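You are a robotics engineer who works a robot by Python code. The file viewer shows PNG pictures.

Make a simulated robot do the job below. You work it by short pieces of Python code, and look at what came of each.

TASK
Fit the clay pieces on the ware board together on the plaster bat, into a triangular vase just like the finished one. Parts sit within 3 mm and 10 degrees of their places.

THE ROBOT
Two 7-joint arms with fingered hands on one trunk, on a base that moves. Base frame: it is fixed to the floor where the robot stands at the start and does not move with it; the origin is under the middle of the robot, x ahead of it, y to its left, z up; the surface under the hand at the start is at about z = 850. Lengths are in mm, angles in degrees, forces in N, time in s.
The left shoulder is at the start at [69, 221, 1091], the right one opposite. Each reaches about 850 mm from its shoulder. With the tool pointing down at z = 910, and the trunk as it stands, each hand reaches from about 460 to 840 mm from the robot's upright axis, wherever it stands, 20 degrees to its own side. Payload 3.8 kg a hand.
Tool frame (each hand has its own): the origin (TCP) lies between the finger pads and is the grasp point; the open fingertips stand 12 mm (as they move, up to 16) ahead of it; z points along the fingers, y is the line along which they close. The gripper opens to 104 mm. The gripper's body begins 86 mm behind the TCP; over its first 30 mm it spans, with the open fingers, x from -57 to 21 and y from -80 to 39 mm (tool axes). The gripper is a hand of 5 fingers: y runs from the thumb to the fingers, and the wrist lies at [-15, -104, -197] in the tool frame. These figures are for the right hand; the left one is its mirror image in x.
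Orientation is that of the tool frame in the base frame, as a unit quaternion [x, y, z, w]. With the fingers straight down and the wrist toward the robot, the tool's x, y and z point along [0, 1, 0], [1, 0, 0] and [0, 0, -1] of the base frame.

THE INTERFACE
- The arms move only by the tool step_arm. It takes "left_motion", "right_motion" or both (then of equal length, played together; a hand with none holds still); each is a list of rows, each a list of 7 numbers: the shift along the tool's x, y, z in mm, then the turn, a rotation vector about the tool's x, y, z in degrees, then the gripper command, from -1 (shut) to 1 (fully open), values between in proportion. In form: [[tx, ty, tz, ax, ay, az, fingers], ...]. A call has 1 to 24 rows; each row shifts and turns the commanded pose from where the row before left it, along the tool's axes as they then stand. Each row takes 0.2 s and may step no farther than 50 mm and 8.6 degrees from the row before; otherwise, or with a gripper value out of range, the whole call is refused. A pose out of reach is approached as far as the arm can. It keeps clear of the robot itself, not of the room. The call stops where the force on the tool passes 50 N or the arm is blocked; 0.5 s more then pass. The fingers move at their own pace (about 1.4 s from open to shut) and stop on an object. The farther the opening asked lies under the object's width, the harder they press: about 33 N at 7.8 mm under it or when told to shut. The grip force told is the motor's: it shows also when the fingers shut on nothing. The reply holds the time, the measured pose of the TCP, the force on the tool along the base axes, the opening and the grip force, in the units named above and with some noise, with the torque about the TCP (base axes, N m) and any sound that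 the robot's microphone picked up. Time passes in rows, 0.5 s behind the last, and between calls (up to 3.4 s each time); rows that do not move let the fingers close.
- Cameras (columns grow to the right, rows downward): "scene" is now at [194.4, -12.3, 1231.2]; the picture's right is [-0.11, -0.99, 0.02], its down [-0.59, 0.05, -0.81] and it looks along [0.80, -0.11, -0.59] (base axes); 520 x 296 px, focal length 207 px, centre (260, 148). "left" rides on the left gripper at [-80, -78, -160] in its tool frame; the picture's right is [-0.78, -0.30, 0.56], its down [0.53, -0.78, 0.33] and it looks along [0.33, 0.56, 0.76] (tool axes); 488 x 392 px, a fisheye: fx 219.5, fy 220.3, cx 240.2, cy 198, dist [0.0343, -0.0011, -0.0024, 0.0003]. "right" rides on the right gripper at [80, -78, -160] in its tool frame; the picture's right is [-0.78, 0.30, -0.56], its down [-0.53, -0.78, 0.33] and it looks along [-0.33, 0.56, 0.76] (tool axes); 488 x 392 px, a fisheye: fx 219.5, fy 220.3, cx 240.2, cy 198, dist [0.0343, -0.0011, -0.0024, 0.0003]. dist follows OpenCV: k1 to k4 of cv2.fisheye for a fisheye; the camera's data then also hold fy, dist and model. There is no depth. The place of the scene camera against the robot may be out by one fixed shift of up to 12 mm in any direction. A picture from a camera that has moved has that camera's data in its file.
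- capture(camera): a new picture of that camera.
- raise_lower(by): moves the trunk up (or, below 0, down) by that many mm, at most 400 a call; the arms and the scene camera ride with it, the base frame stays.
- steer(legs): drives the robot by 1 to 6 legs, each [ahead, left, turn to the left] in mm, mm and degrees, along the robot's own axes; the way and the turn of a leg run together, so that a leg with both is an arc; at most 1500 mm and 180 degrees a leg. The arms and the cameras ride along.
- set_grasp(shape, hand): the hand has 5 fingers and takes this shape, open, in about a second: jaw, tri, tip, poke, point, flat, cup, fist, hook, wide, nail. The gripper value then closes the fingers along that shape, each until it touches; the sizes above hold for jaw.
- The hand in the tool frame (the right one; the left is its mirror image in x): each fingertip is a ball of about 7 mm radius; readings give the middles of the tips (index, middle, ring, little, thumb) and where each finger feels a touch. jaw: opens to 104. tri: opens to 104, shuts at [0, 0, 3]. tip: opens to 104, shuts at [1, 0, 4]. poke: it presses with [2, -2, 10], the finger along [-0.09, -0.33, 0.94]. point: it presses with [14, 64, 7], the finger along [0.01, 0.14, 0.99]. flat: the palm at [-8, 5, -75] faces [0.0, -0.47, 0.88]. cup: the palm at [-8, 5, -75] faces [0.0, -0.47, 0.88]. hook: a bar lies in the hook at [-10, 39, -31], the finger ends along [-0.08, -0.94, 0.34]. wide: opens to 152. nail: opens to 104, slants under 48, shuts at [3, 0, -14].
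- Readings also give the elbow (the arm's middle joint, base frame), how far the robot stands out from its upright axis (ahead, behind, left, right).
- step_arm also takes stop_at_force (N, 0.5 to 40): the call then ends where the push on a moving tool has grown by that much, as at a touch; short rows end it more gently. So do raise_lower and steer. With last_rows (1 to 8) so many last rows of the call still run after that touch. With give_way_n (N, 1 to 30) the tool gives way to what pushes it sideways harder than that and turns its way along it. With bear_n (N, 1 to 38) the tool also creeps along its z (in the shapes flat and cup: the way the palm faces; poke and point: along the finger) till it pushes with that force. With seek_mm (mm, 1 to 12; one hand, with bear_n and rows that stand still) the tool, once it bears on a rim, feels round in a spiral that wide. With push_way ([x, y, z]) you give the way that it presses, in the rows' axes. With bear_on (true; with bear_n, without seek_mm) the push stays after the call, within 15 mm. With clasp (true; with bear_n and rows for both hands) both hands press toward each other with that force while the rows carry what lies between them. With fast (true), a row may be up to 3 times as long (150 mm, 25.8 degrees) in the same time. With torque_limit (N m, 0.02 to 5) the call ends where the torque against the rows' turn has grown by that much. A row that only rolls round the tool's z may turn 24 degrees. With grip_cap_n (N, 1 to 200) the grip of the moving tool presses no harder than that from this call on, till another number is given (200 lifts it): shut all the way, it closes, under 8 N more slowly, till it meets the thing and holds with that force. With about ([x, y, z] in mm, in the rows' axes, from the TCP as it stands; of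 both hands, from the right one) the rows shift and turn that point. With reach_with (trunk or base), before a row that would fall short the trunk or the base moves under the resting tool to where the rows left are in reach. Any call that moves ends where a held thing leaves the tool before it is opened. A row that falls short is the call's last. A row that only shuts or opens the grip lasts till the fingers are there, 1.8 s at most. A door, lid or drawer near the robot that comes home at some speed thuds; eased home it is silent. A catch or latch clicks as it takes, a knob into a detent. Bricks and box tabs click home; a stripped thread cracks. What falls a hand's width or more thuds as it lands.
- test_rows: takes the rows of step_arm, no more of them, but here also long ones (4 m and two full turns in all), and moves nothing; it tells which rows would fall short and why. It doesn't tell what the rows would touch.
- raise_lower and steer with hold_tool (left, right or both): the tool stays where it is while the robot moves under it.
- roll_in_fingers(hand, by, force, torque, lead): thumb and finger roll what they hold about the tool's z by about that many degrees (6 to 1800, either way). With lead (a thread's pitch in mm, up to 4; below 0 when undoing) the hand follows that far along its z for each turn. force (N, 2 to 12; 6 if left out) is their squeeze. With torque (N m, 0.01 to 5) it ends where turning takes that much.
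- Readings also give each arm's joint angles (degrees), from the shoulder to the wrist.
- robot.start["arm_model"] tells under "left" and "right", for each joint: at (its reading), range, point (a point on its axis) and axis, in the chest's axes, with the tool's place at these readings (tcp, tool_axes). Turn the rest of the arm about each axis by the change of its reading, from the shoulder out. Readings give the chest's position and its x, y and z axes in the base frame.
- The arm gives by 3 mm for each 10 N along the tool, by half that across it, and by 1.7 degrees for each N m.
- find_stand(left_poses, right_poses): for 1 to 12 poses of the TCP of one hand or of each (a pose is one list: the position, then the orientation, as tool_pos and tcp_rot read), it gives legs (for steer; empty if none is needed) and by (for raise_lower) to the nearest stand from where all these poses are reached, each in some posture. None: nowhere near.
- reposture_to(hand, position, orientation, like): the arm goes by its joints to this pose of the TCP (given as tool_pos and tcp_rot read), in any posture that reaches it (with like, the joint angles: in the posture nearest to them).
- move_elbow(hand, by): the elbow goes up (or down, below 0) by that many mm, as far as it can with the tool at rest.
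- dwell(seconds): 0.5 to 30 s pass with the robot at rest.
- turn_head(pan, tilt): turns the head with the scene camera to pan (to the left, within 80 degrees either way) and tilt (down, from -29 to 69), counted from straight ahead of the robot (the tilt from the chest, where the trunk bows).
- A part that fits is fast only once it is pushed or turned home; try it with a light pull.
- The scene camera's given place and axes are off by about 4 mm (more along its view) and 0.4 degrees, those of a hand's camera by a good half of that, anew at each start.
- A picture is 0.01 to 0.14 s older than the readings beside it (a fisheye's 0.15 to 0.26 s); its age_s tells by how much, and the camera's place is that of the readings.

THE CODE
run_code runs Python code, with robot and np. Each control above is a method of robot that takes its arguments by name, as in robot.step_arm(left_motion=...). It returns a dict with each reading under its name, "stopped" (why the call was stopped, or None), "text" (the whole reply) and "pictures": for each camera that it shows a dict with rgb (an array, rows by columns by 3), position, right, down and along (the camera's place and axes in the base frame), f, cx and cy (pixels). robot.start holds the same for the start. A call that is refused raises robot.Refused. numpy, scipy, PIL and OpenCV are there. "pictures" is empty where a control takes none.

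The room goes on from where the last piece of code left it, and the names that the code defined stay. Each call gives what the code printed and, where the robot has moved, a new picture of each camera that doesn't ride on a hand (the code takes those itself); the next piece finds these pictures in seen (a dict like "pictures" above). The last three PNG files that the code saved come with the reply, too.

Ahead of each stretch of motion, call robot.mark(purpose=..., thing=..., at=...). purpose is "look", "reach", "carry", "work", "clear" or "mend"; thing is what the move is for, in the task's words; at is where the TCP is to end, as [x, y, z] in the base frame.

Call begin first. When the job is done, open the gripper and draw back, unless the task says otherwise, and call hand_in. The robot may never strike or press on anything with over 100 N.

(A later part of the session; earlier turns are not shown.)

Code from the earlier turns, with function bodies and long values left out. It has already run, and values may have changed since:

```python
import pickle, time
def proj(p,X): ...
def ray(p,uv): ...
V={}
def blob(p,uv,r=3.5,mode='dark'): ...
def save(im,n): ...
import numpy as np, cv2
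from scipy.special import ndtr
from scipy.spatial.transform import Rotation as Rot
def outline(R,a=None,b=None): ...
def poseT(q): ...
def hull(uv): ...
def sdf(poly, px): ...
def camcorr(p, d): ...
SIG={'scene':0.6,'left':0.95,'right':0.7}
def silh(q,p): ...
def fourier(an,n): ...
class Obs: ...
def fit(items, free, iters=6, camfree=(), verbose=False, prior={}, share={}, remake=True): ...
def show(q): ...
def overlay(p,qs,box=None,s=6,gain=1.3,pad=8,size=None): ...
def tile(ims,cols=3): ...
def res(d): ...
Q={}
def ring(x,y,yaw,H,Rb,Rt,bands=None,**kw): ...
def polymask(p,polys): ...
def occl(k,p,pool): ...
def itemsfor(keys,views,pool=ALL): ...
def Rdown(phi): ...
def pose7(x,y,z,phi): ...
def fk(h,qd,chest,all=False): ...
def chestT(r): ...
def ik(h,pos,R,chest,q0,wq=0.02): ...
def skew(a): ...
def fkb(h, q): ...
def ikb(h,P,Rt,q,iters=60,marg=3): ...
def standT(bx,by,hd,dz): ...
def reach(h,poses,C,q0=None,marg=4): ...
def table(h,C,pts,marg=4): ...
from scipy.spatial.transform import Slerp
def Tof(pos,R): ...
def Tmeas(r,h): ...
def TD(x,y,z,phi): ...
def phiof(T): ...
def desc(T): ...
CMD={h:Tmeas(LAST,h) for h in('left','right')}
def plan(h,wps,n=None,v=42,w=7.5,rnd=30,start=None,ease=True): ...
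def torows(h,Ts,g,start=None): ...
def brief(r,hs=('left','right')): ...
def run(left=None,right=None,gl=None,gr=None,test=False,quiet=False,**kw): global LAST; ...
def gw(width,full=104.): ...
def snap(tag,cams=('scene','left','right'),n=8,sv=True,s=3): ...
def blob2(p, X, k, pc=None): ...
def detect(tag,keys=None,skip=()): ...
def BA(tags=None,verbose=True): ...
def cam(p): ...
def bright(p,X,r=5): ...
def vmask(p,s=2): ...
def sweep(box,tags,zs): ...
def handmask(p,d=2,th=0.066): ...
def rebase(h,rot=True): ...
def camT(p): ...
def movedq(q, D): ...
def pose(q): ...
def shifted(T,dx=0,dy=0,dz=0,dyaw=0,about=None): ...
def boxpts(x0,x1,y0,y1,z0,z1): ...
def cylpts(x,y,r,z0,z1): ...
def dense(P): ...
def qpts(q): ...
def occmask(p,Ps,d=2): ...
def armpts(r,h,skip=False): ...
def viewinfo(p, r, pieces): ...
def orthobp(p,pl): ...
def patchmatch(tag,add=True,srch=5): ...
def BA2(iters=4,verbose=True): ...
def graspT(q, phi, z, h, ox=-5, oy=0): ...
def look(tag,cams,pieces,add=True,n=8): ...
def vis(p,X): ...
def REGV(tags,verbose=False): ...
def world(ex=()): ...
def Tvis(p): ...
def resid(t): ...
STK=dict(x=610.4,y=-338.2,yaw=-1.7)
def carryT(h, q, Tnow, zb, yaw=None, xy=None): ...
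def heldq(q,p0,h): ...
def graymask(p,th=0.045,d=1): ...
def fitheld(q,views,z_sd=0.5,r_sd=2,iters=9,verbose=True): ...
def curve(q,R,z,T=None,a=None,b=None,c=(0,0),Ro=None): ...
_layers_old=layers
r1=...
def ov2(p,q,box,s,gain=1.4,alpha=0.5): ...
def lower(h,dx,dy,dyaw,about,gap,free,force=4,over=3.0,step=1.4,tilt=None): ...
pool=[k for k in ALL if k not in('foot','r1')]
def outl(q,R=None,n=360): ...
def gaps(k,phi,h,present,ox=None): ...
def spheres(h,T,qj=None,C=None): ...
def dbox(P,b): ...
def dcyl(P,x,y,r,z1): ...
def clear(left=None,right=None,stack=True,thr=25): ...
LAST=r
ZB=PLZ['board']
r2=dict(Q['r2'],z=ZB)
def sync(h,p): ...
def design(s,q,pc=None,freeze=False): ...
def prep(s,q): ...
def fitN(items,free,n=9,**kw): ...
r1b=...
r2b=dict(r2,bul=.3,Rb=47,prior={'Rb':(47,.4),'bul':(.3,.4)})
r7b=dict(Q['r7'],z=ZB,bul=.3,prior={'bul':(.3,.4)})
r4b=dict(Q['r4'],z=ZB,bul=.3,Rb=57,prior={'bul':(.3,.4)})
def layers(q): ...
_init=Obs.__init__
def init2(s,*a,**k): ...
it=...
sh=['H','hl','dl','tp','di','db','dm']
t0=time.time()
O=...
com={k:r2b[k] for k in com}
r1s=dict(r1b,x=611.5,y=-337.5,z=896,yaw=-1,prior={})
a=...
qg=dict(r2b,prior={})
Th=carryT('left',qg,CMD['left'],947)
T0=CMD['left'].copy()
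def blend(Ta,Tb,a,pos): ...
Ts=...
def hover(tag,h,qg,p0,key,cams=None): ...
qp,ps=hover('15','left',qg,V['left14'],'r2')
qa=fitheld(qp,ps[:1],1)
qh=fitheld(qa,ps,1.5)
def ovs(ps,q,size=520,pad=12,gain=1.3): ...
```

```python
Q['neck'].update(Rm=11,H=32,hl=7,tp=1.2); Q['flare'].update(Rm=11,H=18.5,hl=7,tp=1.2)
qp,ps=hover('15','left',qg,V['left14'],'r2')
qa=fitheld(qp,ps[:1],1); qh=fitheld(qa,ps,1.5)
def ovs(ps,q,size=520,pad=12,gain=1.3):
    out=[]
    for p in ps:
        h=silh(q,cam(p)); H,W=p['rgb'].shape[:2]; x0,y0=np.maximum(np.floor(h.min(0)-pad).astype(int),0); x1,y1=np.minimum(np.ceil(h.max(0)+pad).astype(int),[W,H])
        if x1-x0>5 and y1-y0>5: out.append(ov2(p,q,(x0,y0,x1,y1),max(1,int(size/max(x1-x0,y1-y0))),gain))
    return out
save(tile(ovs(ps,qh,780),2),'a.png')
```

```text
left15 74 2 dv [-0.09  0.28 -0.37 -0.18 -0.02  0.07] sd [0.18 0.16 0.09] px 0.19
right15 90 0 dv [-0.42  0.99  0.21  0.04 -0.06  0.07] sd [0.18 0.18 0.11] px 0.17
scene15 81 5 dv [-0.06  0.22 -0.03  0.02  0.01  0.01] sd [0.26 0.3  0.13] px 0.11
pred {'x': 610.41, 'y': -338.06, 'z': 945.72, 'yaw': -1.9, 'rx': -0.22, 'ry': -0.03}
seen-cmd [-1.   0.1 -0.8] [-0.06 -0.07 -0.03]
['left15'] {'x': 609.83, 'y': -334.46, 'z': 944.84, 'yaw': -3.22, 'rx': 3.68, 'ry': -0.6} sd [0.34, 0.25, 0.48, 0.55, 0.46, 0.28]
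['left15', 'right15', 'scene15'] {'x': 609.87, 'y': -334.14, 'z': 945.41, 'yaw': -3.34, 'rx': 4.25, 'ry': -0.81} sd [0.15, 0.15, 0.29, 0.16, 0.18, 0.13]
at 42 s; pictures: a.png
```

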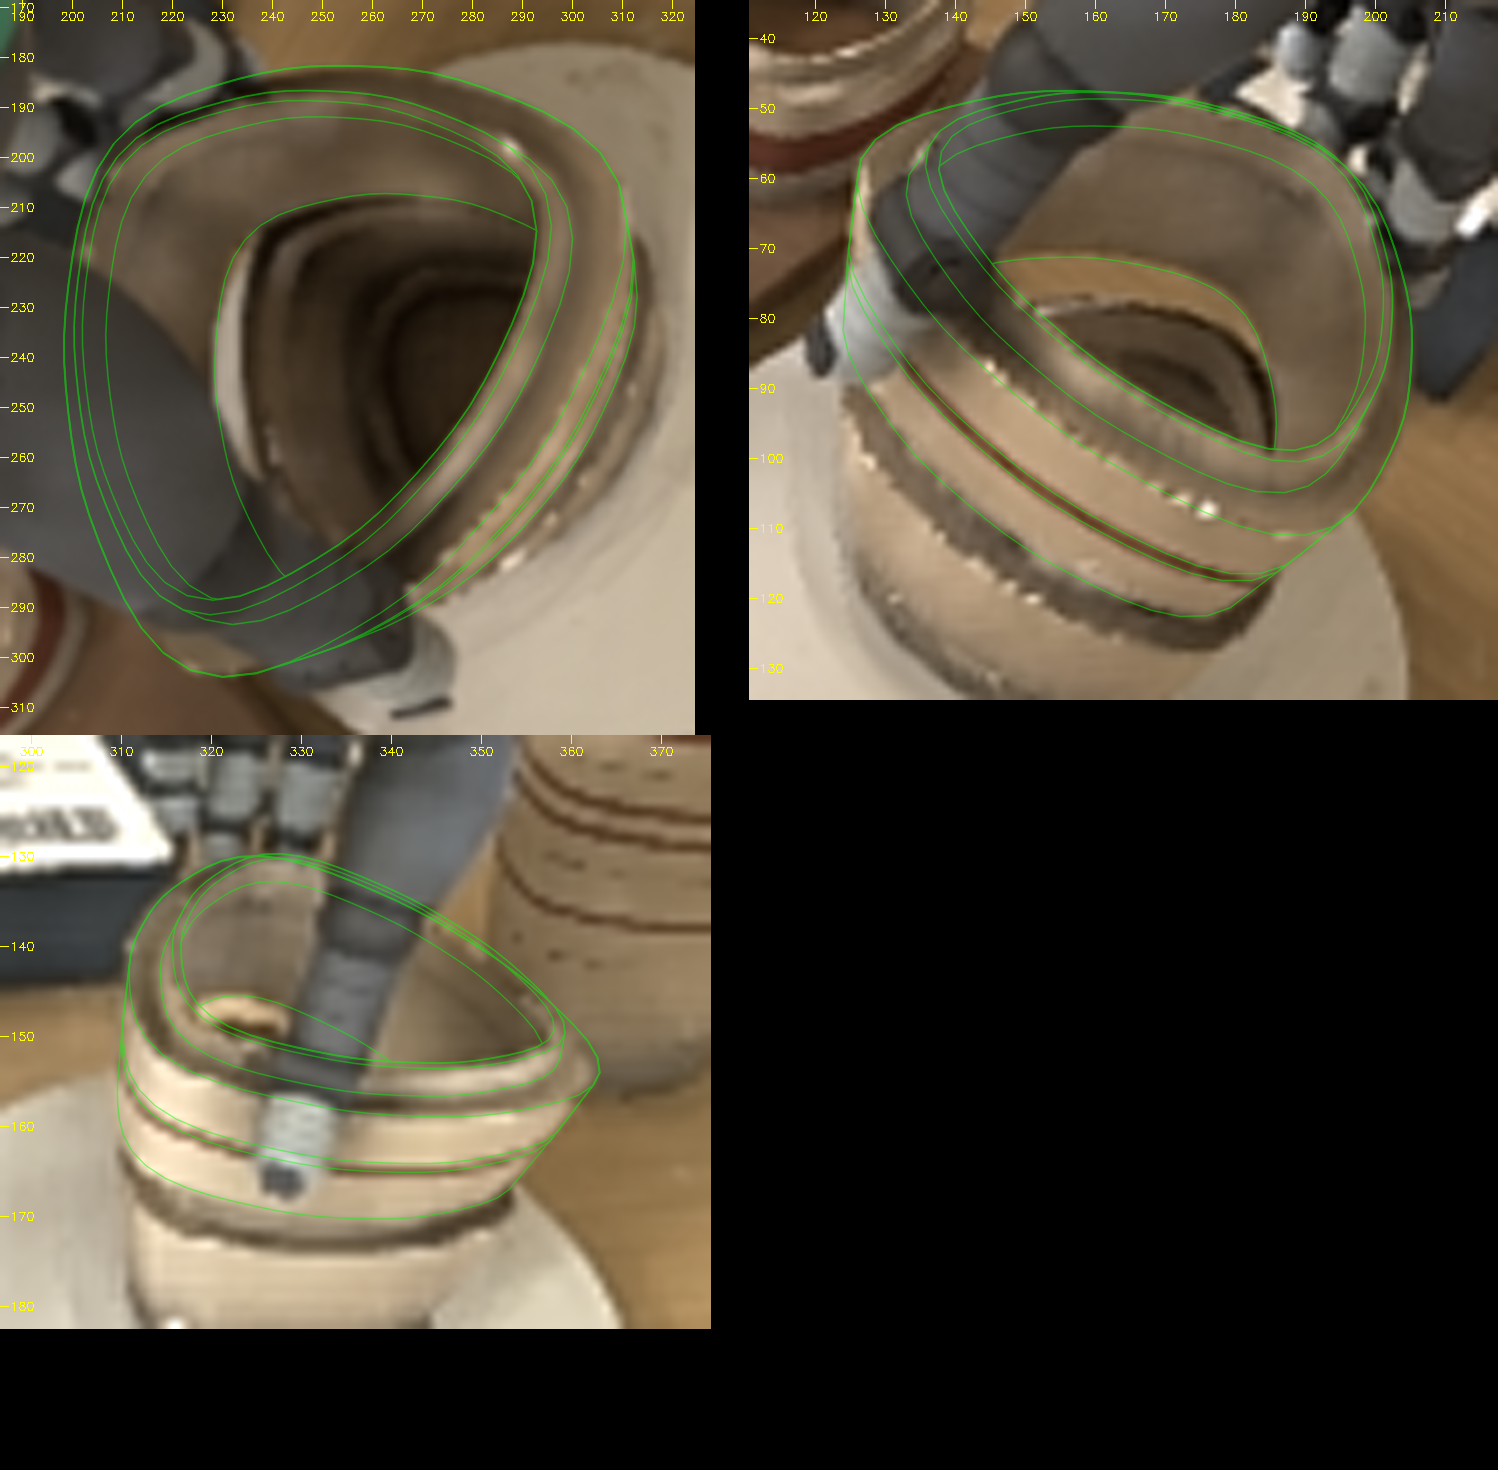

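```python
def seat(h,q,zseat,lip=7,**kw):
    gap=q['z']-zseat
    return lower(h,STK['x']-q['x'],STK['y']-q['y'],STK['yaw']-q['yaw'],(q['x'],q['y'],q['z']),gap,max(gap-lip-0.5,3),tilt=(-q['rx'],-q['ry']),**kw)
def seated(tag,h,qh,p0,key,cams=None):
    ps=look(tag,cams or ('left','right','scene'),world([key])+[dict(qh,z=qh['z']-14)],add=False); p=V[h+tag]
    for v in ps:
        if v['name']=='scene': v['mask']=graymask(v)
        elif v['name']!=h: v['mask']=handmask(v)|graymask(v,0.066,2)
    qp=movedq(qh,camT(p)@np.linalg.inv(camT(p0))); print('pred',pose(qp)); sync(h,p)
    q=fitheld(qp,ps,1.5,iters=6); save(tile(ovs(ps,q,780),2),'a.png'); return q
r=seat('left',qh,931.6)
qs=seated('16','left',qh,V['left15'],'r2')
```

```text
t 44.0 stopped: stopped in row 6 (left hand): the force on the tool changed by as much as was asked; the commanded pose now lies on the row's line, as far along as the tool got
  left [ 615.2 -336.8  967.7] phi -24.66 tilt [-4.12  0.9 ] | meas-cmd [ 1.5 -1.  11.2] [ 0.1  0.1 -0.2]
    F [0.2, 0.2, -0.2] T [0.01, -0.01, -0.01] w 103.7 ff 13.0 elbow [432.4, 45.1, 1096.2] q [100.9, -4.7, -77.8, 73.8, 57.6, -75.6, 55.4]
    tips [[-6.2, 58.9, 1.8], [10.7, 57.5, 4.7], [27.7, 52.8, 1.1], [43.2, 52.6, -17.8], [1.5, -59.8, 0.6]]
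   > left_touch: [[-5.9, 51.2, -5.5], [12.1, 53.0, 4.2], [24.3, 49.0, -0.1], -, [-0.3, -51.8, -7.9]]
   > left joints allow a turn about the tool's z of: [80.0, -50.0]
   > chest position: [107.2, -124.3, 1101.8]
   > stopped in row 6 (left hand): the force on the tool changed by as much as was asked; the commanded pose now lies on the row's line, as far along as the tool got
stop in row 6 commanded down 10.5
went down (reading) 4.9 of 13.810702663492293
left16 77 1 dv [-0.66  1.26  0.13 -0.06 -0.04  0.1 ] sd [0.18 0.14 0.07] px 0.26
right16 96 0 dv [-0.65  0.76  0.44  0.03 -0.06  0.08] sd [0.18 0.18 0.11] px 0.21
scene16 85 9 dv [-0.03  0.33  0.04  0.03 -0.    0.01] sd [0.25 0.29 0.12] px 0.12
pred {'x': 612.15, 'y': -338.12, 'z': 938.39, 'yaw': -1.96, 'rx': 0.09, 'ry': 0.31}
seen-cmd [ 0.9 -0.4 -1.3] [ 0.01  0.13 -0.18]
['left16', 'right16', 'scene16'] {'x': 612.37, 'y': -337.94, 'z': 936.01, 'yaw': -0.64, 'rx': 0.98, 'ry': 0.78} sd [0.13, 0.15, 0.26, 0.14, 0.17, 0.16]
at 44 s; pictures: scene, a.png
```

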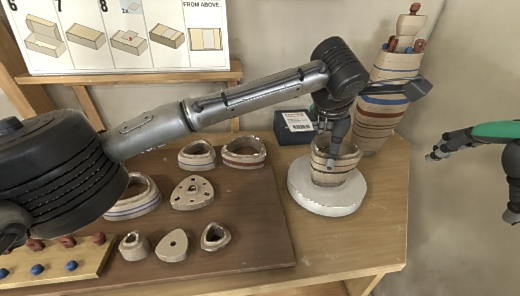

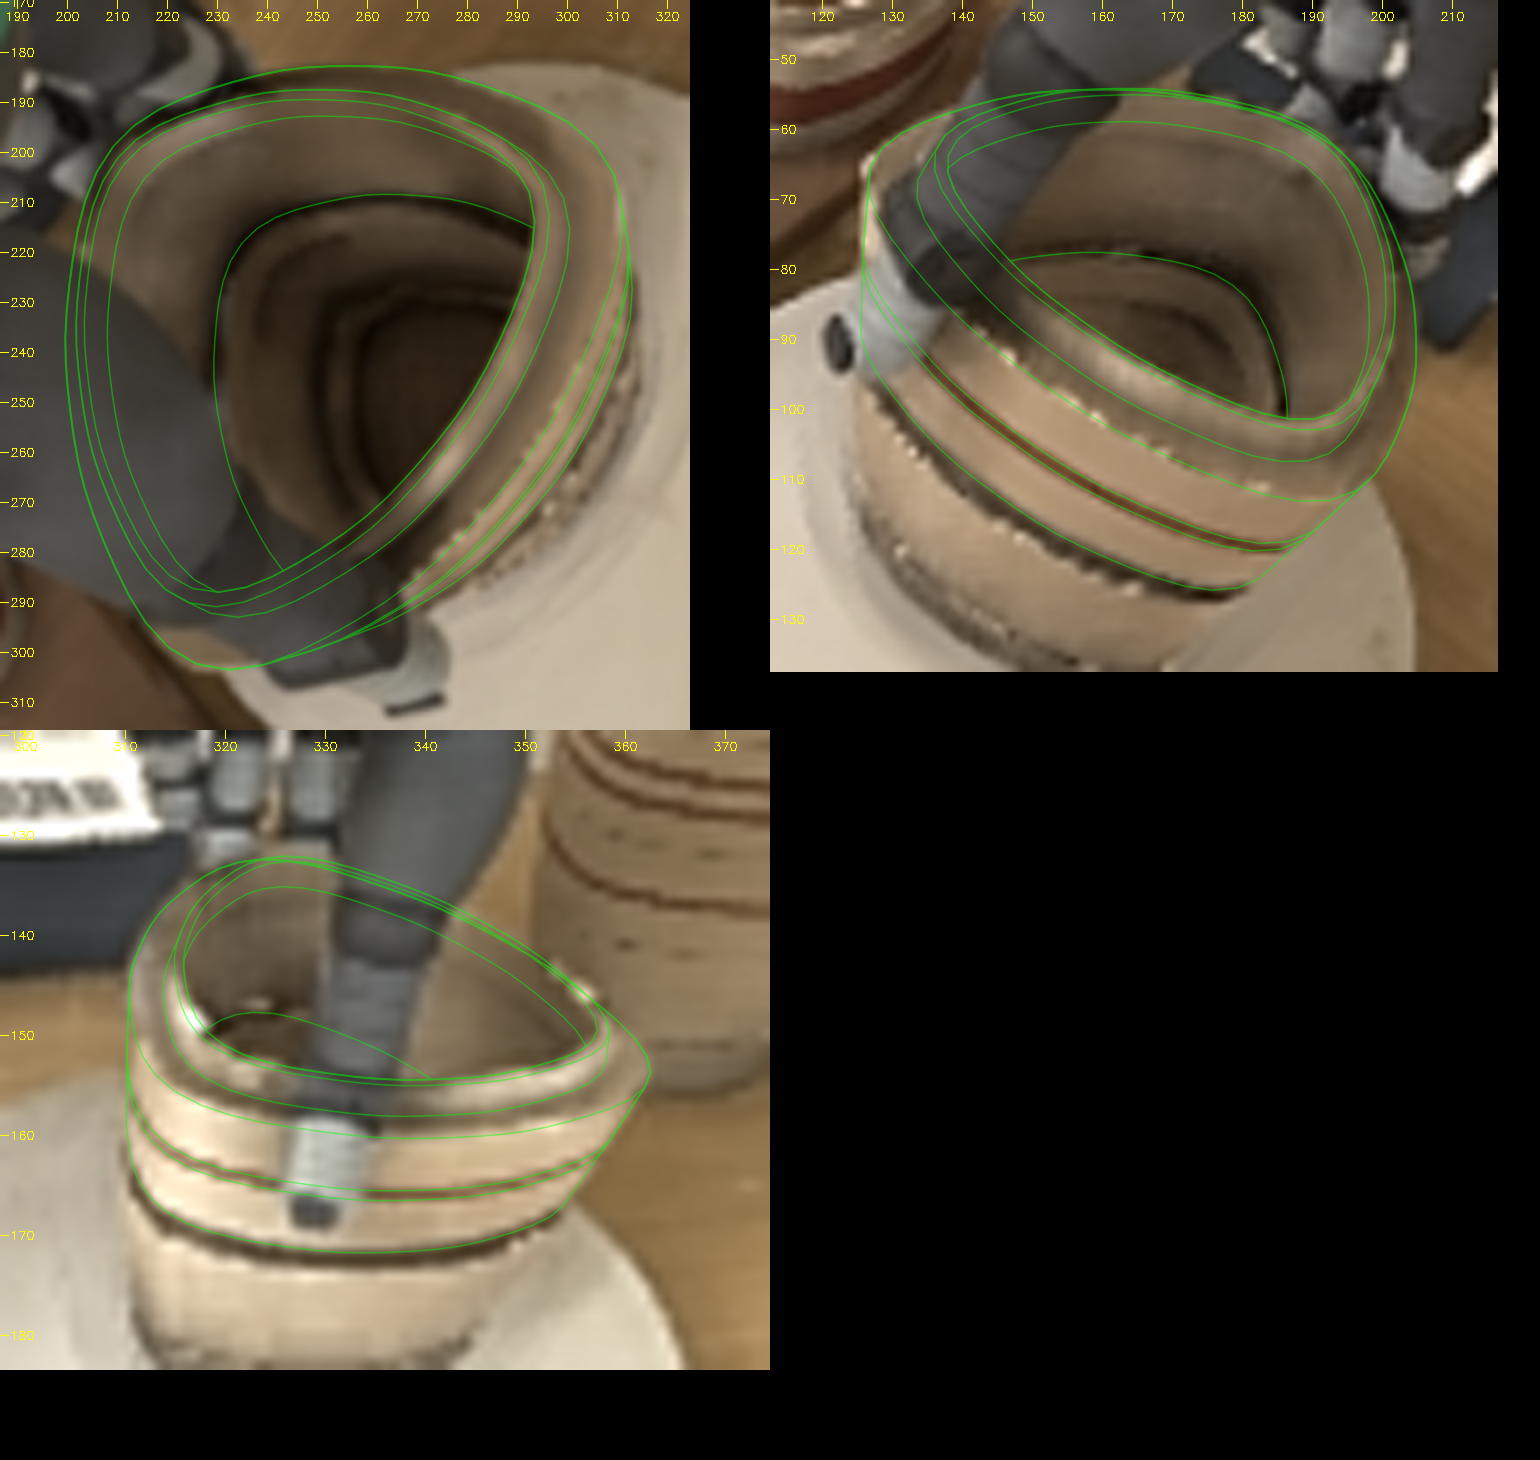

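```python
def nudge(h,dx,dy,dyaw,about,depth,force=4,step=1.2):
    T0=CMD[h].copy(); T1=shifted(T0,dx,dy,0,dyaw,about); zs=[0.2]+list(np.arange(1,int(np.ceil(depth/step))+1)*step)
    Ts=[shifted(T1,0,0,-z) for z in zs]; z0=LAST[h+'_tool_pos'][2]
    r=run(**{h:Ts},stop_at_force=force); dn=z0-r[h+'_tool_pos'][2]
    if r['stopped']:
        import re; k=int(re.search(r'row (\d+)',r['stopped']).group(1)); print('stop in row',k,'commanded down',round(zs[k-1],1)); CMD[h]=shifted(T1,0,0,-max(zs[k-1]-3,0))
    print('went down (reading)',round(dn,1)); return r
r=nudge('left',-1.4,0.1,-0.5,(612.3,-338),9)
qs2=seated('17','left',qs,V['left16'],'r2')
```

```text
t 45.9 stopped: stopped in row 7 (left hand): the force on the tool changed by as much as was asked; the commanded pose now lies on the row's line, as far along as the tool got
  left [ 613.6 -335.3  961.5] phi -24.98 tilt [-3.98  1.13] | meas-cmd [0.6 0.6 4. ] [ 0.3  0.3 -0. ]
    F [-0.4, 0.4, -0.1] T [0.01, 0.09, 0.0] w 101.6 ff 13.3 elbow [430.8, 47.1, 1124.3] q [107.1, -3.6, -85.6, 74.1, 65.2, -70.4, 58.4]
    tips [[-6.4, 59.5, 2.3], [10.7, 57.5, 4.7], [28.2, 53.3, -0.4], [43.2, 52.6, -17.8], [-0.2, -59.7, 1.1]]
   > left_touch: [[-5.0, 52.0, -4.9], [9.8, 54.4, 3.7], [23.6, 49.5, -0.6], -, [-0.3, -52.1, -6.4]]
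   > left joints allow a turn about the tool's z of: [80.0, -50.0]
   > chest position: [106.2, -124.2, 1101.2]
   > stopped in row 7 (left hand): the force on the tool changed by as much as was asked; the commanded pose now lies on the row's line, as far along as the tool got
stop in row 7 commanded down 7.2
went down (reading) 6.2
left17 80 1 dv [-1.38  0.46  0.51 -0.12 -0.11  0.03] sd [0.18 0.15 0.08] px 0.21
right17 92 0 dv [ 0.15  0.58  0.56  0.06 -0.02  0.05] sd [0.17 0.18 0.12] px 0.16
scene17 87 9 dv [ 0.01  0.32  0.14  0.03 -0.    0.01] sd [0.25 0.29 0.12] px 0.12
pred {'x': 610.98, 'y': -337.21, 'z': 931.75, 'yaw': -0.78, 'rx': 1.18, 'ry': 0.9}
seen-cmd [ 0.3  0.4 -0.4] [0.21 0.25 0.18]
['left17', 'right17', 'scene17'] {'x': 612.46, 'y': -338.48, 'z': 931.99, 'yaw': -1.05, 'rx': -0.01, 'ry': -0.52} sd [0.16, 0.16, 0.26, 0.16, 0.19, 0.17]
at 46 s; pictures: scene, a.png
```

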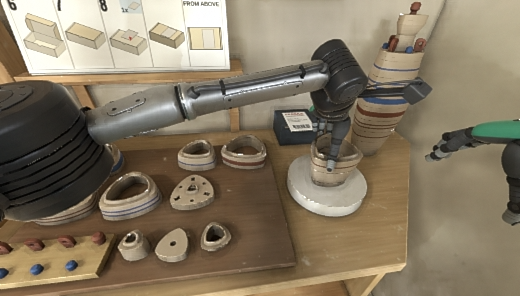

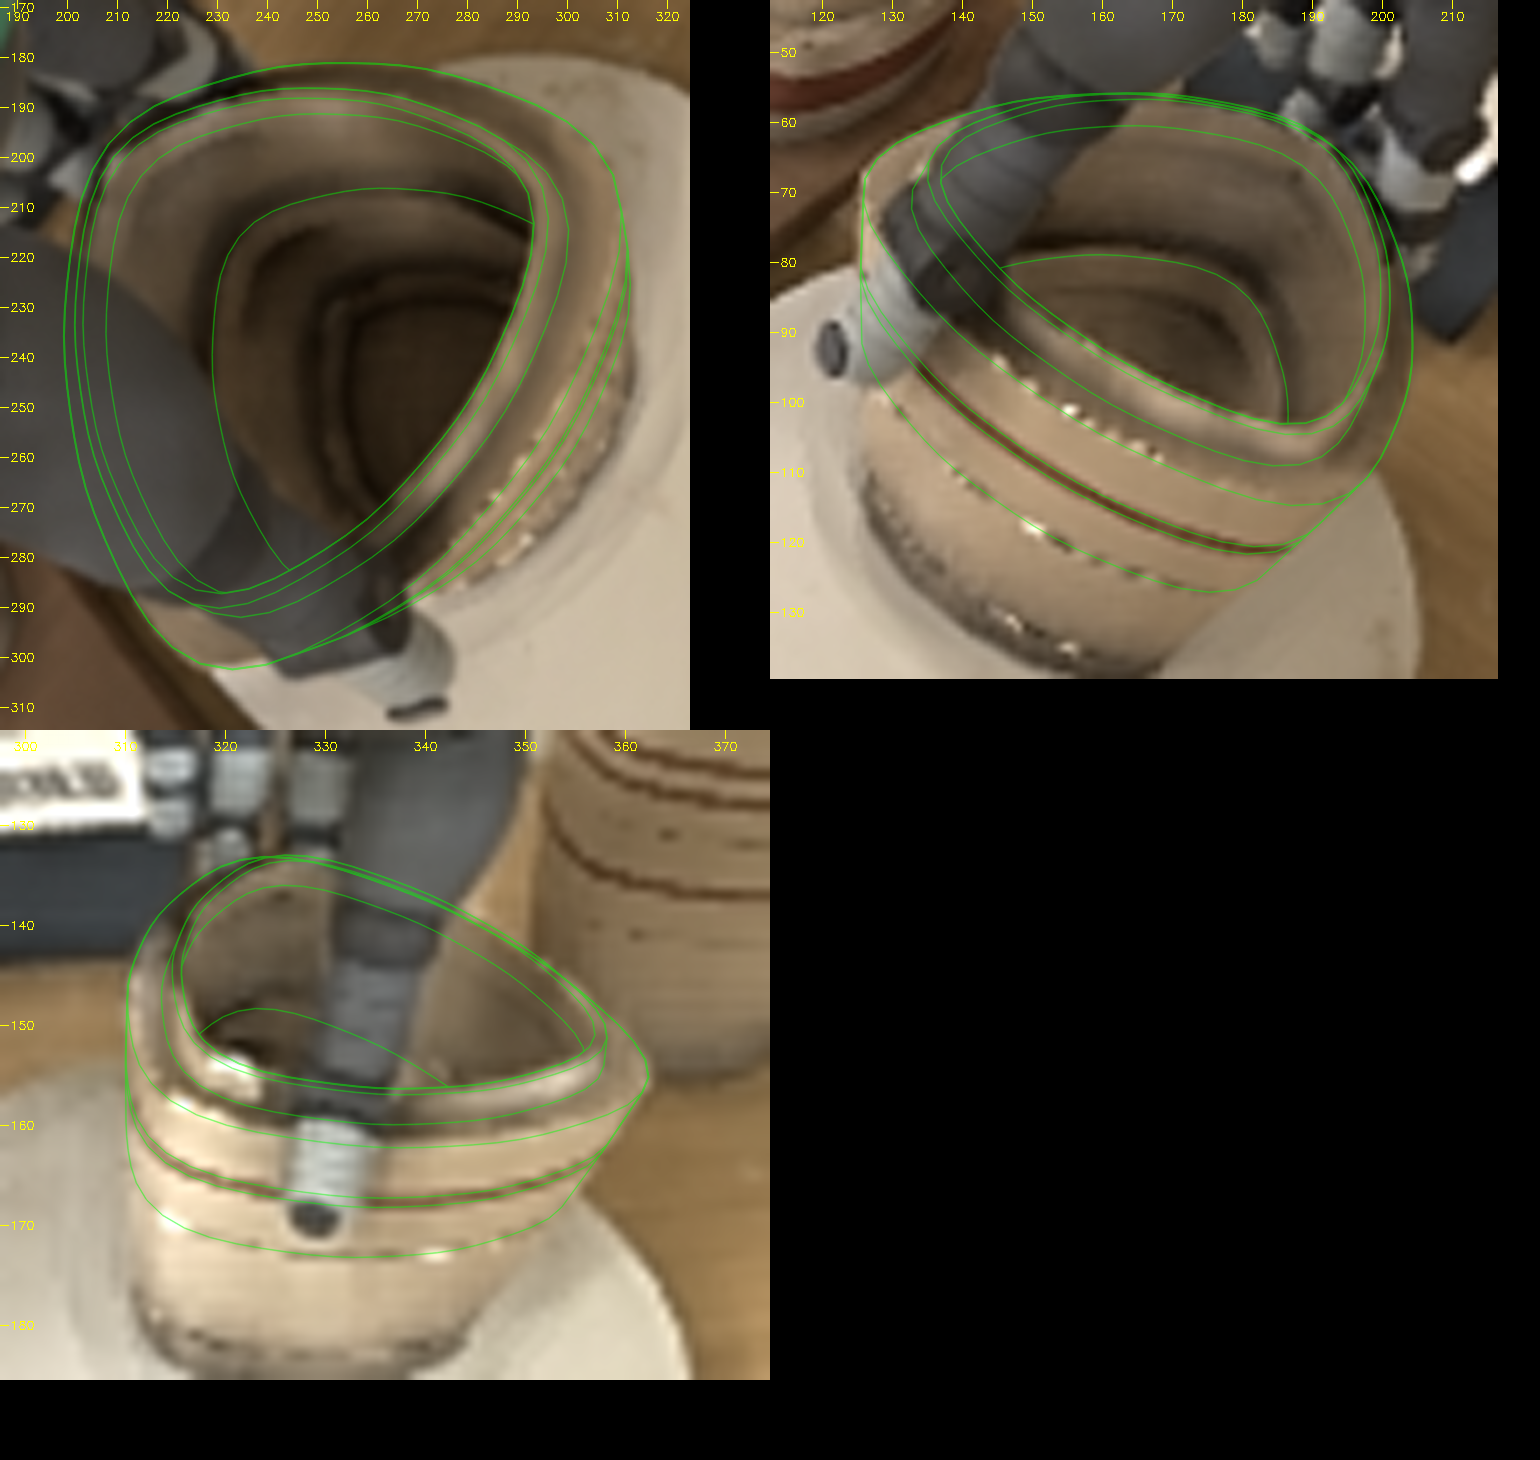

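```python
Q['r2']=dict(r2b,x=611.9,y=-338.1,z=931.8,yaw=-1.3,prior={}); STK.update(x=611.8,y=-338.1,yaw=-1.4,top=974)
def az(t,uv): p=cam(V[t]); d=ray(p,np.array(uv,float)); return p['position'][:2],d[:2]/np.linalg.norm(d[:2])
def isect(a,b):
    t=np.linalg.solve(np.c_[a[1],-b[1]],b[0]-a[0]); return (a[0]+t[0]*a[1]).round(0)
for nm,s_ in [('right edge',(37,163)),('mid',(20,180)),('left edge',(20,215))]:
    print(nm,np.degrees(np.arctan2(*az('scene0',s_)[1][::-1])).round(1),[isect(az('scene0',s_),az('left0',l)) for l in[(190,316),(190,351)]])
print('far post',isect(az('scene0',(90,90)),az('scene1',(30,120))))
pres=['r3','r4','r5','r6','r7']
for ph,ox in[(-54,-3),(-45,3),(-35,5),(-20,2),(-65,-10)]: print(ph,gaps('r3',ph,'left',pres,ox))
for ph,ox in[(-61,-3),(-50,3),(-25,2),(-1,-3)]: print('r5',ph,gaps('r5',ph,'left',['r5','r6','r7'],ox))
for ph,ox in[(-15,-3),(-40,2),(-75,-3),(0,-10)]: print('r4',ph,gaps('r4',ph,'right',['r4','r7'],ox))
```

```text
right edge 47.8 [array([537., 375.]), array([482., 314.])]
mid 51.4 [array([551., 445.]), array([482., 358.])]
left edge 55.2 [array([569., 536.]), array([481., 410.])]
far post [811. 401.]
-54 {'ox': -3, 'oy': np.float64(6.7), 'w': np.float64(116.2), 'thumb': 99, 'fing': [99, 99, 99]}
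-45 {'ox': 3, 'oy': np.float64(5.9), 'w': np.float64(116.6), 'thumb': 99, 'fing': [99, 99, np.float64(11.6)]}
-35 {'ox': 5, 'oy': np.float64(3.6), 'w': np.float64(116.8), 'thumb': 99, 'fing': [99, np.float64(14.4), np.float64(-1.7)]}
-20 {'ox': 2, 'oy': np.float64(-1.7), 'w': np.float64(117.4), 'thumb': 99, 'fing': [np.float64(14.4), np.float64(0.0), np.float64(-4.3)]}
-65 {'ox': -10, 'oy': np.float64(5.8), 'w': np.float64(116.6), 'thumb': 99, 'fing': [np.float64(13.3), np.float64(32.5), 99]}
r5 -61 {'ox': -3, 'oy': np.float64(6.6), 'w': np.float64(115.7), 'thumb': 99, 'fing': [99, 99, 99]}
r5 -50 {'ox': 3, 'oy': np.float64(5.6), 'w': np.float64(116.1), 'thumb': 99, 'fing': [99, 99, 99]}
r5 -25 {'ox': 2, 'oy': np.float64(-2.2), 'w': np.float64(116.8), 'thumb': 99, 'fing': [99, 99, 99]}
r5 -1 {'ox': -3, 'oy': np.float64(-5.1), 'w': np.float64(115.7), 'thumb': 99, 'fing': [99, 99, 99]}
r4 -15 {'ox': -3, 'oy': np.float64(-5.3), 'w': np.float64(119.2), 'thumb': 99, 'fing': [99, 99, 99]}
r4 -40 {'ox': 2, 'oy': np.float64(-1.7), 'w': np.float64(120.4), 'thumb': 99, 'fing': [99, 99, 99]}
r4 -75 {'ox': -3, 'oy': np.float64(6.8), 'w': np.float64(119.2), 'thumb': np.float64(-1.0), 'fing': [99, 99, 99]}
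r4 0 {'ox': -10, 'oy': np.float64(-4.5), 'w': np.float64(119.6), 'thumb': 99, 'fing': [99, 99, 99]}
at 46 s; pictures: none, as the robot has not moved
```

```python
for ph,ox in[(45,-14),(55,-9),(66,-3),(75,2),(85,4)]: print(ph,gaps('r3',ph,'left',pres,ox))
import types
def clear(left=None,right=None,stack=True,thr=25,ret=False):
    C=chestT(LAST); P={'left':left,'right':right}; n=max(len(x) for x in P.values() if x is not None); Sp={}; out={}; QQ={}
    for h in P:
        Ts=list(P[h]) if P[h] is not None else [CMD[h]]; Ts+=[Ts[-1]]*(n-len(Ts)); qj=np.array([LAST[h+'_joint angles']]); Ci=np.linalg.inv(C); Sp[h]=[]; QQ[h]=[]
        for T in Ts:
            Tc=Ci@T; qj,e,_=ikb(h,Tc[None,:3,3],Tc[None,:3,:3],qj,iters=12,marg=0); Sp[h].append(spheres(h,T,qj[0],C)); QQ[h].append(np.r_[qj[0],e])
    def rec(k,d,i,nm):
        j=d.argmin()
        if k not in out or d[j]<out[k][0]: out[k]=(round(float(d[j]),1),i,nm[j])
    for i in range(n):
        for h in P:
            s,nm=Sp[h][i]; c,r_=s[:,:3],s[:,3]
            rec(h+'-ledge',dbox(c,(771,860,-153,350,1062,1089))-r_,i,nm); rec(h+'-poster',dbox(c,(779,860,-123,320,1089,1400))-r_,i,nm)
            rec(h+'-vase',dcyl(c,764,-543,66,1230)-r_,i,nm); rec(h+'-box',dbox(c,(750,880,-365,-245,850,925))-r_,i,nm); rec(h+'-wall',c[:,1]+765-r_,i,nm)
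            rec(h+'-post',dbox(c,(476,548,352,430,0,1600))-r_,i,nm); rec(h+'-frame',dbox(c,(476,900,352,430,1130,1600))-r_,i,nm)
            if stack: rec(h+'-stack',dcyl(c,611,-338,64,STK['top'])-r_,i,nm)
        (a,na),(b_,nb)=Sp['left'][i],Sp['right'][i]; D=np.linalg.norm(a[:,None,:3]-b_[None,:,:3],axis=2)-a[:,None,3]-b_[None,:,3]; j=D.argmin(1); rec('arms',D.min(1),i,[x+'/'+nb[y] for x,y in zip(na,j)])
    print({k:v for k,v in out.items() if v[0]<thr or k=='arms'})
    if ret: return QQ
Q['r3'].update(x=601.3,y=233)
TgL=graspT(Q['r3'],66,888,'left',ox=-3,oy=6.7); print(desc(TgL)); T0=CMD['left'].copy()
T1=shifted(T0,0,0,3)
TL=[T0,T0,T1]+plan('left',[shifted(T0,0,0,42),TD(605,-270,1020,-17),shifted(TgL,0,-60,75,-10),shifted(TgL,0,0,30)],start=T1,v=47,w=8.3,rnd=22,n=21)
QQ=clear(TL,stack=False,ret=True); print(np.round(QQ['left'][::4]+QQ['left'][-1:]))
run(left=TL,test=True)
print(max(np.linalg.norm(r_[:3]) for r_ in torows('left',TL,1)),max(np.linalg.norm(r_[3:6]) for r_ in torows('left',TL,1)))
Tp=carryT('left',Q['r3'],TgL,982,yaw=STK['yaw']-120); print(desc(Tp))
TL2=plan('left',[shifted(TgL,0,0,50),shifted(Tp,0,50,22,10),Tp],start=TgL,v=42)
QQ=clear(TL+TL2,stack=False,ret=True); print(np.round(QQ['left'][24::4]+QQ['left'][-1:]))
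```

```text
45 {'ox': -14, 'oy': np.float64(3.4), 'w': np.float64(117.0), 'thumb': 99, 'fing': [np.float64(28.8), 99, 99]}
55 {'ox': -9, 'oy': np.float64(5.8), 'w': np.float64(116.6), 'thumb': np.float64(11.3), 'fing': [99, 99, 99]}
66 {'ox': -3, 'oy': np.float64(6.7), 'w': np.float64(116.2), 'thumb': np.float64(2.0), 'fing': [99, 99, 99]}
75 {'ox': 2, 'oy': np.float64(5.8), 'w': np.float64(116.6), 'thumb': np.float64(-0.3), 'fing': [99, 99, 99]}
85 {'ox': 4, 'oy': np.float64(3.5), 'w': np.float64(116.8), 'thumb': np.float64(-0.4), 'fing': [99, 99, 99]}
[601.32 225.66 888.  ] phi 66.00 tilt [0. 0.]
{'arms': (76.8, 4, 'camera/camera')}
[[ 107.   -3.  -86.   75.   65.  -70.   59.    0.]
 [ 110.   -4.  -83.   74.   67.  -73.   57.    0.]
 [ 114.   13.  -84.   93.   67.  -87.   73.    0.]
 [ 114.   30.  -86.  108.   66.  -97.   89.    0.]
 [ 113.   47.  -88.  115.   64. -103.   98.    0.]
 [ 111.   61.  -91.  113.   61. -106.  104.    0.]
 [ 108.   65.  -93.  111.   58. -104.  107.    0.]]
24 rows: every row is in reach
left fingertips at the last pose, as now bent (base frame): [[633.0, 277.0, 915.0], [616.0, 282.0, 912.0], [599.0, 285.0, 917.0], [585.0, 291.0, 934.0], [578.0, 170.0, 916.0]]
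33.118305011655224 5.502287373754792
[ 605.96 -333.65 1007.95] phi -61.39 tilt [0. 0.]
{'arms': (76.8, 4, 'camera/camera')}
[[ 106.   65.  -95.  111.   57. -102.  108.    0.]
 [ 111.   60.  -91.  116.   61. -102.   99.    0.]
 [ 112.   50.  -88.  117.   63.  -95.   87.    0.]
 [ 113.   38.  -85.  112.   67.  -85.   71.    0.]
 [ 112.   23.  -82.   98.   74.  -75.   48.    0.]
 [ 110.    3.  -79.   74.   84.  -68.   17.    0.]
 [ 108.   -2.  -78.   67.   86.  -66.    9.    0.]]
at 46 s; pictures: scene
```

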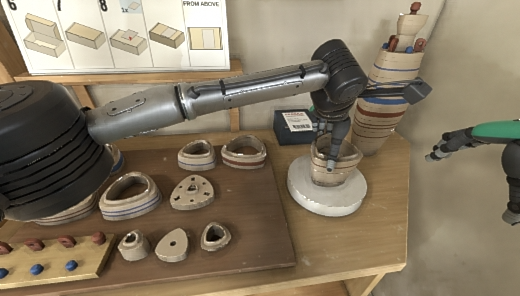

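```python
g=gaps('r3',52,'left',pres,-10); print(g)
TgL=graspT(Q['r3'],52,888,'left',ox=-10,oy=g['oy'])
TL=[T0,T0,T1]+plan('left',[shifted(T0,0,0,42),TD(605,-270,1020,-17),shifted(TgL,0,-60,70,-8),shifted(TgL,0,0,30)],start=T1,v=44,w=8,rnd=22)
clear(TL,stack=False); print(len(TL))
robot.mark(purpose='reach',thing='ring with two red lines',at=list(TgL[:3,3]))
r=run(left=TL,gl=[gw(118,152),gw(126,152)]+list(np.linspace(gw(128,152),gw(132,152),len(TL)-2)))
ps=look('18',('left','right','scene'),world())
q=fitheld(Q['r2'],ps[1:],1,0.3,6)
p=ps[0]; sync('left',p)
r3b=dict(Q['r3'],prior={'Rb':(52.9,.3),'bul':(.5,.3)})
fit([(r3b,[(p,),(V['left0'],),(V['scene0'],),(V['right0'],[Q['r6']])])],[['x','y','yaw','Rt','Rb','bs','bw']],iters=9); print(show(r3b))
q3=dict(r3b); fit([(q3,[(p,)])],[['x','y','yaw']],iters=6); print(pose(q3))
save(tile(ovs(ps[1:],q,700)+ovs([p],q3,700,30),2),'a.png')
```

```text
{'ox': -10, 'oy': np.float64(5.2), 'w': np.float64(116.6), 'thumb': 99, 'fing': [99, 99, 99]}
{'arms': (77.0, 4, 'camera/camera')}
21
t 51.8 stopped: None
  left [606.9 223.2 913.5] phi 51.83 tilt [ 0.11 -0.04] | meas-cmd [ 0.9  0.5 -4.5] [ 0.1 -0.  -0.2]
    F [-0.7, 0.4, 0.0] T [-0.01, 0.01, -0.03] w 129.6 ff 0.0 elbow [275.3, 361.7, 1114.5] q [113.5, 69.0, -99.7, 113.8, 57.4, -93.4, 95.3]
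    tips [[-6.3, 71.7, -5.3], [11.3, 71.2, -4.3], [27.4, 73.7, -9.3], [41.9, 67.9, -28.0], [0.2, -73.7, -5.7]]
   > left joints allow a turn about the tool's z of: [230.0, -100.0]
   > chest position: [106.9, -124.9, 1100.0]
left18 9 2 dv [ 0.75  0.34  0.45 -0.01  0.02 -0.06] sd [0.34 0.26 0.26] px 0.46
right18 97 0 dv [ 0.6  -0.06 -0.15  0.11  0.03  0.06] sd [0.17 0.17 0.11] px 0.15
scene18 92 9 dv [ 0.12  0.05 -0.19  0.01 -0.02  0.02] sd [0.24 0.26 0.11] px 0.12
['right18', 'scene18'] {'x': 612.34, 'y': -338.58, 'z': 932.03, 'yaw': -1.64, 'rx': 0.1, 'ry': -0.5} sd [0.21, 0.17, 0.29, 0.19, 0.18, 0.16]
seen-cmd [ 2.   0.  -3.1] [ 0.04 -0.1  -0.05]
{'x': 600.9, 'y': 232.6, 'z': 862.0, 'yaw': 6.6, 'H': 35.2, 'Rb': 53.5, 'Rt': 56.8, 'hl': 7.0, 'Rl': 50.5, 'Ri': 45.5, 'Rib': 46.3, 'tp': 1.2, 'zb': 18.3, 'Rm': 44.4, 'zm': 7.0, 'bw': 0.9, 'bs': 1.2, 'dl': 7.8, 'di': 11.1, 'db': 7.1, 'dm': 8.9, 'bul': 0.5}
{'x': 601.16, 'y': 232.8, 'z': 862.05, 'yaw': 6.82, 'rx': 0.0, 'ry': 0.0}
at 52 s; pictures: scene, a.png
```

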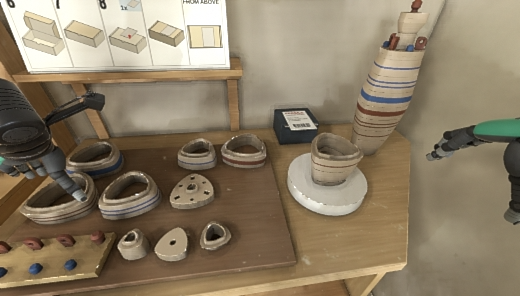

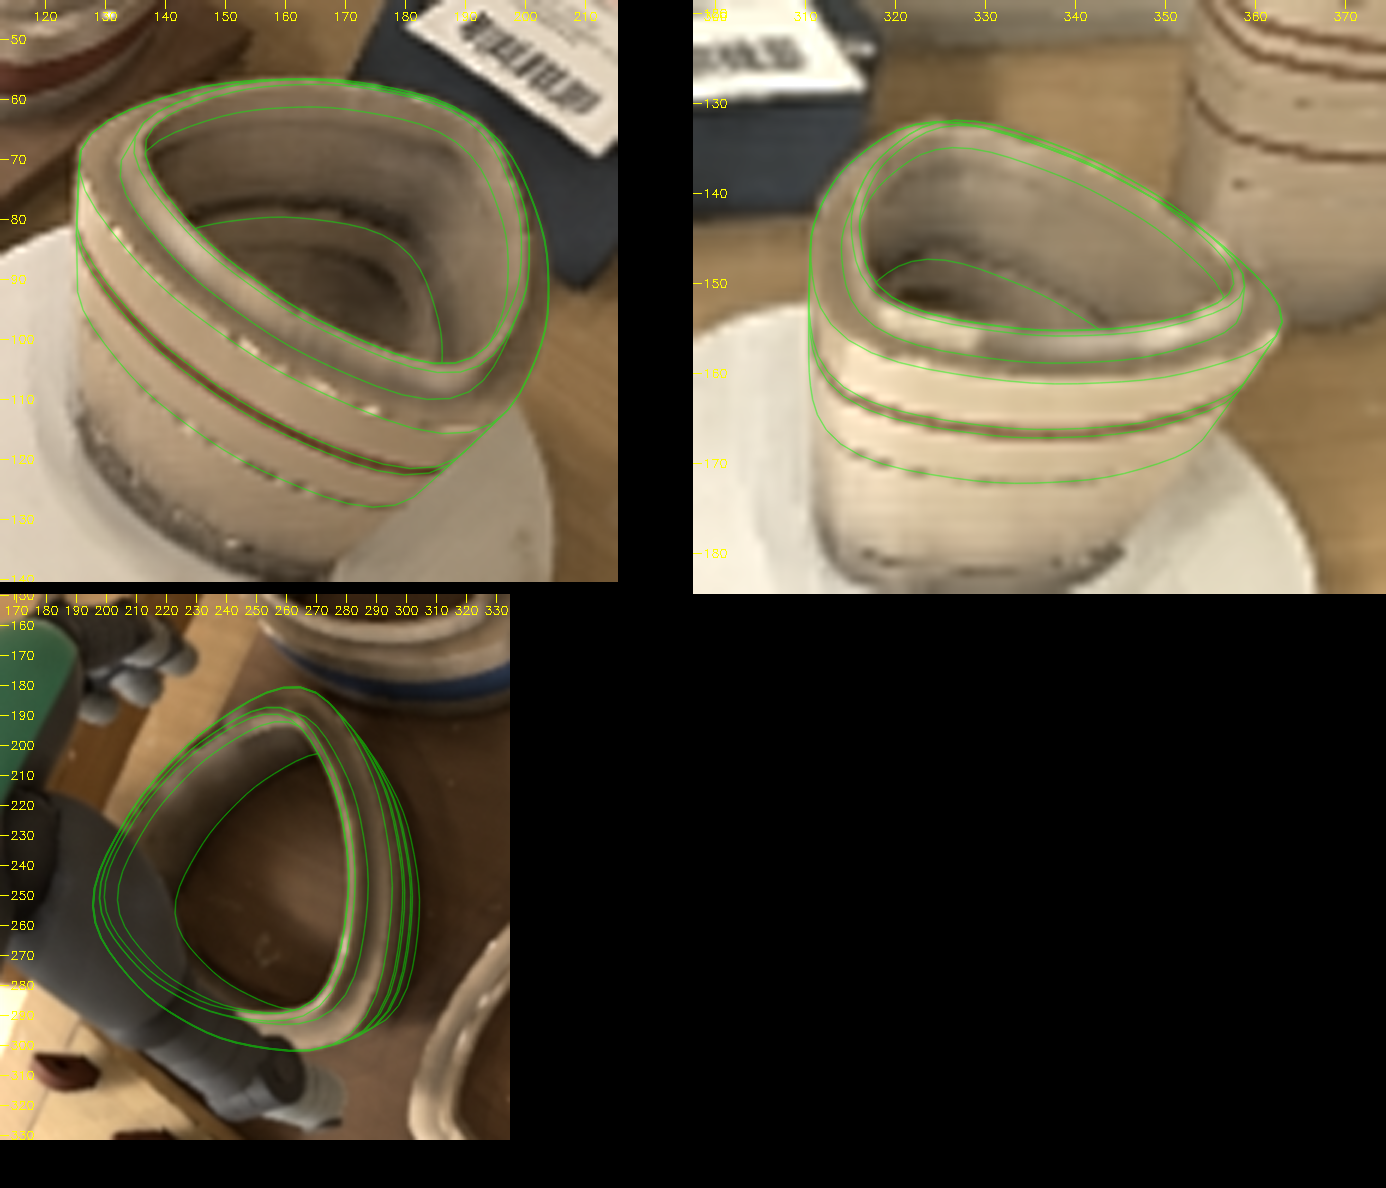

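```python
Q['r2'].update(x=612.2,y=-338.5,z=932.0,yaw=-1.5); STK.update(x=612,y=-338.5,yaw=-1.5); Q['r3']=dict(r3b,x=601,y=232.7,yaw=6.7,prior={})
def pick(h,key,Tg,w0,w1,full=152,cap=13,tag=None):
    Ts=plan(h,[shifted(Tg,0,0,12),Tg],n=4,rnd=8)+[Tg]*2; g=[gw(w,full) for w in np.linspace(w0,w1,4)]+[-1,-1]
    r=run(**{h:Ts,'g'+h[0]:g},grip_cap_n=cap)
    p=look(tag,(h,),world())[0]
    qg=dict(Q[key],prior={}); fit([(qg,[(p,)])],[['x','y','yaw']],iters=6); print(pose(qg)); sync(h,p)
    save(ovs([p],qg,900,35,1.5)[0],'a.png'); return qg,p
Tg=graspT(Q['r3'],52,887.5,'left',ox=-10,oy=5.2)
qg,pg=pick('left','r3',Tg,132,130,tag='19',cap=14)
```

```text
t 54.6 stopped: None
  left [604.4 221.5 889.8] phi 51.72 tilt [-0.22  0.08] | meas-cmd [-1.3 -0.9  2.3] [-0.2  0.1 -0.3]
    F [-1.2, -0.8, 1.4] T [-0.15, 0.07, -0.05] w 109.9 ff 13.8 elbow [276.3, 358.6, 1105.8] q [110.6, 69.3, -100.7, 114.7, 55.2, -91.3, 97.5]
    tips [[-5.2, 66.8, -1.8], [11.2, 63.2, 3.0], [28.4, 60.2, 0.3], [42.2, 52.2, -16.8], [0.0, -62.3, 0.8]]
   > left_touch: [[-7.0, 60.3, -7.8], [11.0, 57.1, 2.6], [26.0, 55.7, -5.7], -, [-0.9, -55.5, -7.4]]
   > left joints allow a turn about the tool's z of: [240.0, -100.0]
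   > chest position: [106.3, -125.2, 1099.8]
left19 21 2 dv [-0.25  0.74 -0.15 -0.01 -0.05  0.01] sd [0.25 0.15 0.16] px 0.35
{'x': 600.58, 'y': 232.41, 'z': 862.05, 'yaw': 7.34, 'rx': 0.0, 'ry': 0.0}
seen-cmd [-1.5 -2.1  2. ] [-0.   -0.03 -0.21]
at 55 s; pictures: scene, a.png
```

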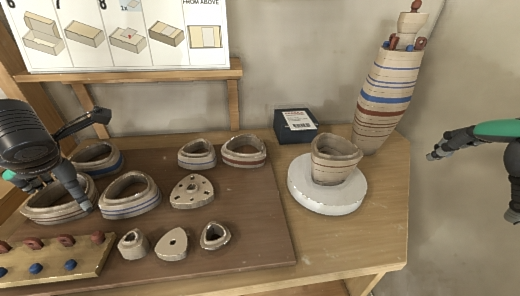

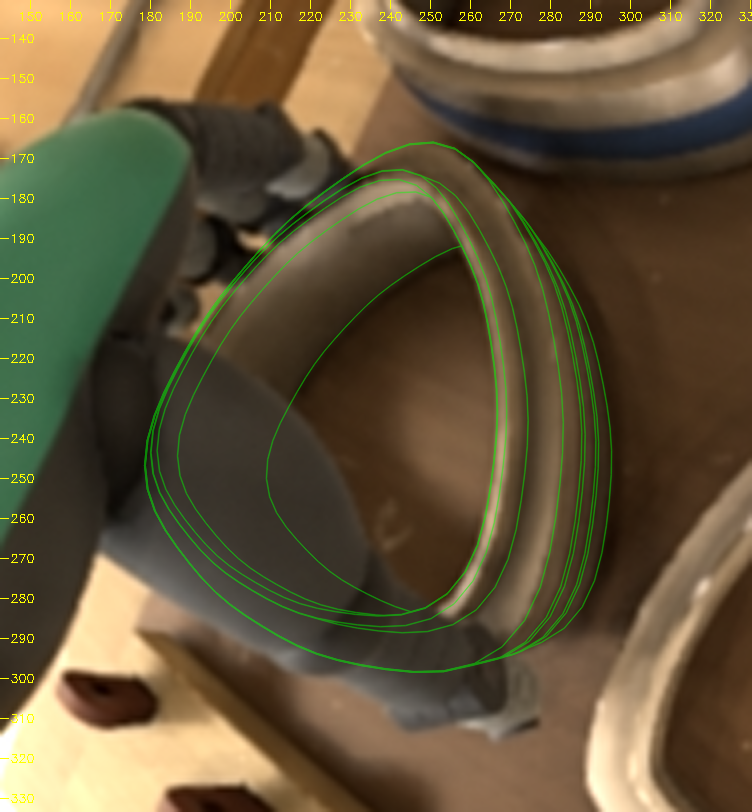

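```python
ZS=967.2
Th=carryT('left',qg,CMD['left'],ZS+16,yaw=STK['yaw']-120); print(desc(Th)); T0=CMD['left'].copy()
Ts=plan('left',[shifted(T0,0,0,45),blend(T0,Th,.12,T0[:3,3]+[0,-45,85]),blend(T0,Th,.93,Th[:3,3]+[0,55,26]),shifted(Th,0,0,12),Th],v=44,w=8.2,rnd=14,n=22)+[Th]*2
clear(Ts); rows=torows('left',Ts,1); print(max(np.linalg.norm(r_[:3]) for r_ in rows),max(np.linalg.norm(r_[3:6]) for r_ in rows))
robot.mark(purpose='carry',thing='ring with two red lines onto the stack',at=list(Th[:3,3]-[0,0,16]))
r=run(left=Ts)
qp,ps=hover('20','left',qg,pg,'r3'); qp['yaw']+=120
qa=fitheld(qp,ps[:1],1); qh=fitheld(qa,ps,1.5)
save(tile(ovs(ps,qh,780),2),'a.png')
```

```text
[ 600.56 -334.45 1010.04] phi -76.84 tilt [0. 0.]
{'arms': (96.4, 21, 'pip/pip')}
37.36129988381111 7.136820448182319
t 59.9 stopped: None
  left [ 603.1 -333.2 1011.1] phi -76.67 tilt [0. 0.] | meas-cmd [2.5 1.3 1.1] [0.  0.  0.2]
    F [0.2, -0.4, -1.9] T [0.01, 0.04, -0.01] w 101.2 ff 13.8 elbow [431.0, 49.5, 1140.4] q [110.0, -3.3, -81.5, 60.8, 101.1, -64.9, -12.4]
    tips [[-5.8, 63.8, 0.4], [11.0, 61.1, 3.6], [28.3, 56.2, 1.9], [43.0, 53.9, -18.6], [0.0, -62.3, 0.8]]
   > left_touch: [[-5.4, 57.9, -5.7], [9.8, 55.8, 3.5], [26.9, 51.3, -1.6], -, [0.2, -57.0, -0.7]]
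   > left joints allow a turn about the tool's z of: [30.0, -90.0]
   > chest position: [105.2, -125.2, 1105.4]
left20 79 0 dv [-1.85  0.25  1.75 -0.01  0.17  0.11] sd [0.26 0.24 0.16] px 0.22
right20 104 0 dv [ 0.61  0.26  0.91  0.1  -0.02  0.05] sd [0.17 0.18 0.11] px 0.16
scene20 86 9 dv [-0.01  0.34  0.03  0.03  0.    0.01] sd [0.25 0.29 0.12] px 0.13
pred {'x': 614.01, 'y': -337.84, 'z': 984.17, 'yaw': -121.04, 'rx': 0.09, 'ry': 0.15}
seen-cmd [1.8 1.3 1.6] [0.06 0.17 0.26]
['left20'] {'x': 613.98, 'y': -335.23, 'z': 983.66, 'yaw': 1.1, 'rx': 2.13, 'ry': 0.15} sd [0.38, 0.51, 0.61, 0.71, 0.55, 0.45]
['left20', 'right20', 'scene20'] {'x': 613.28, 'y': -333.0, 'z': 983.27, 'yaw': 3.19, 'rx': 0.78, 'ry': 0.89} sd [0.2, 0.19, 0.34, 0.17, 0.18, 0.22]
at 60 s; pictures: scene, a.png
```

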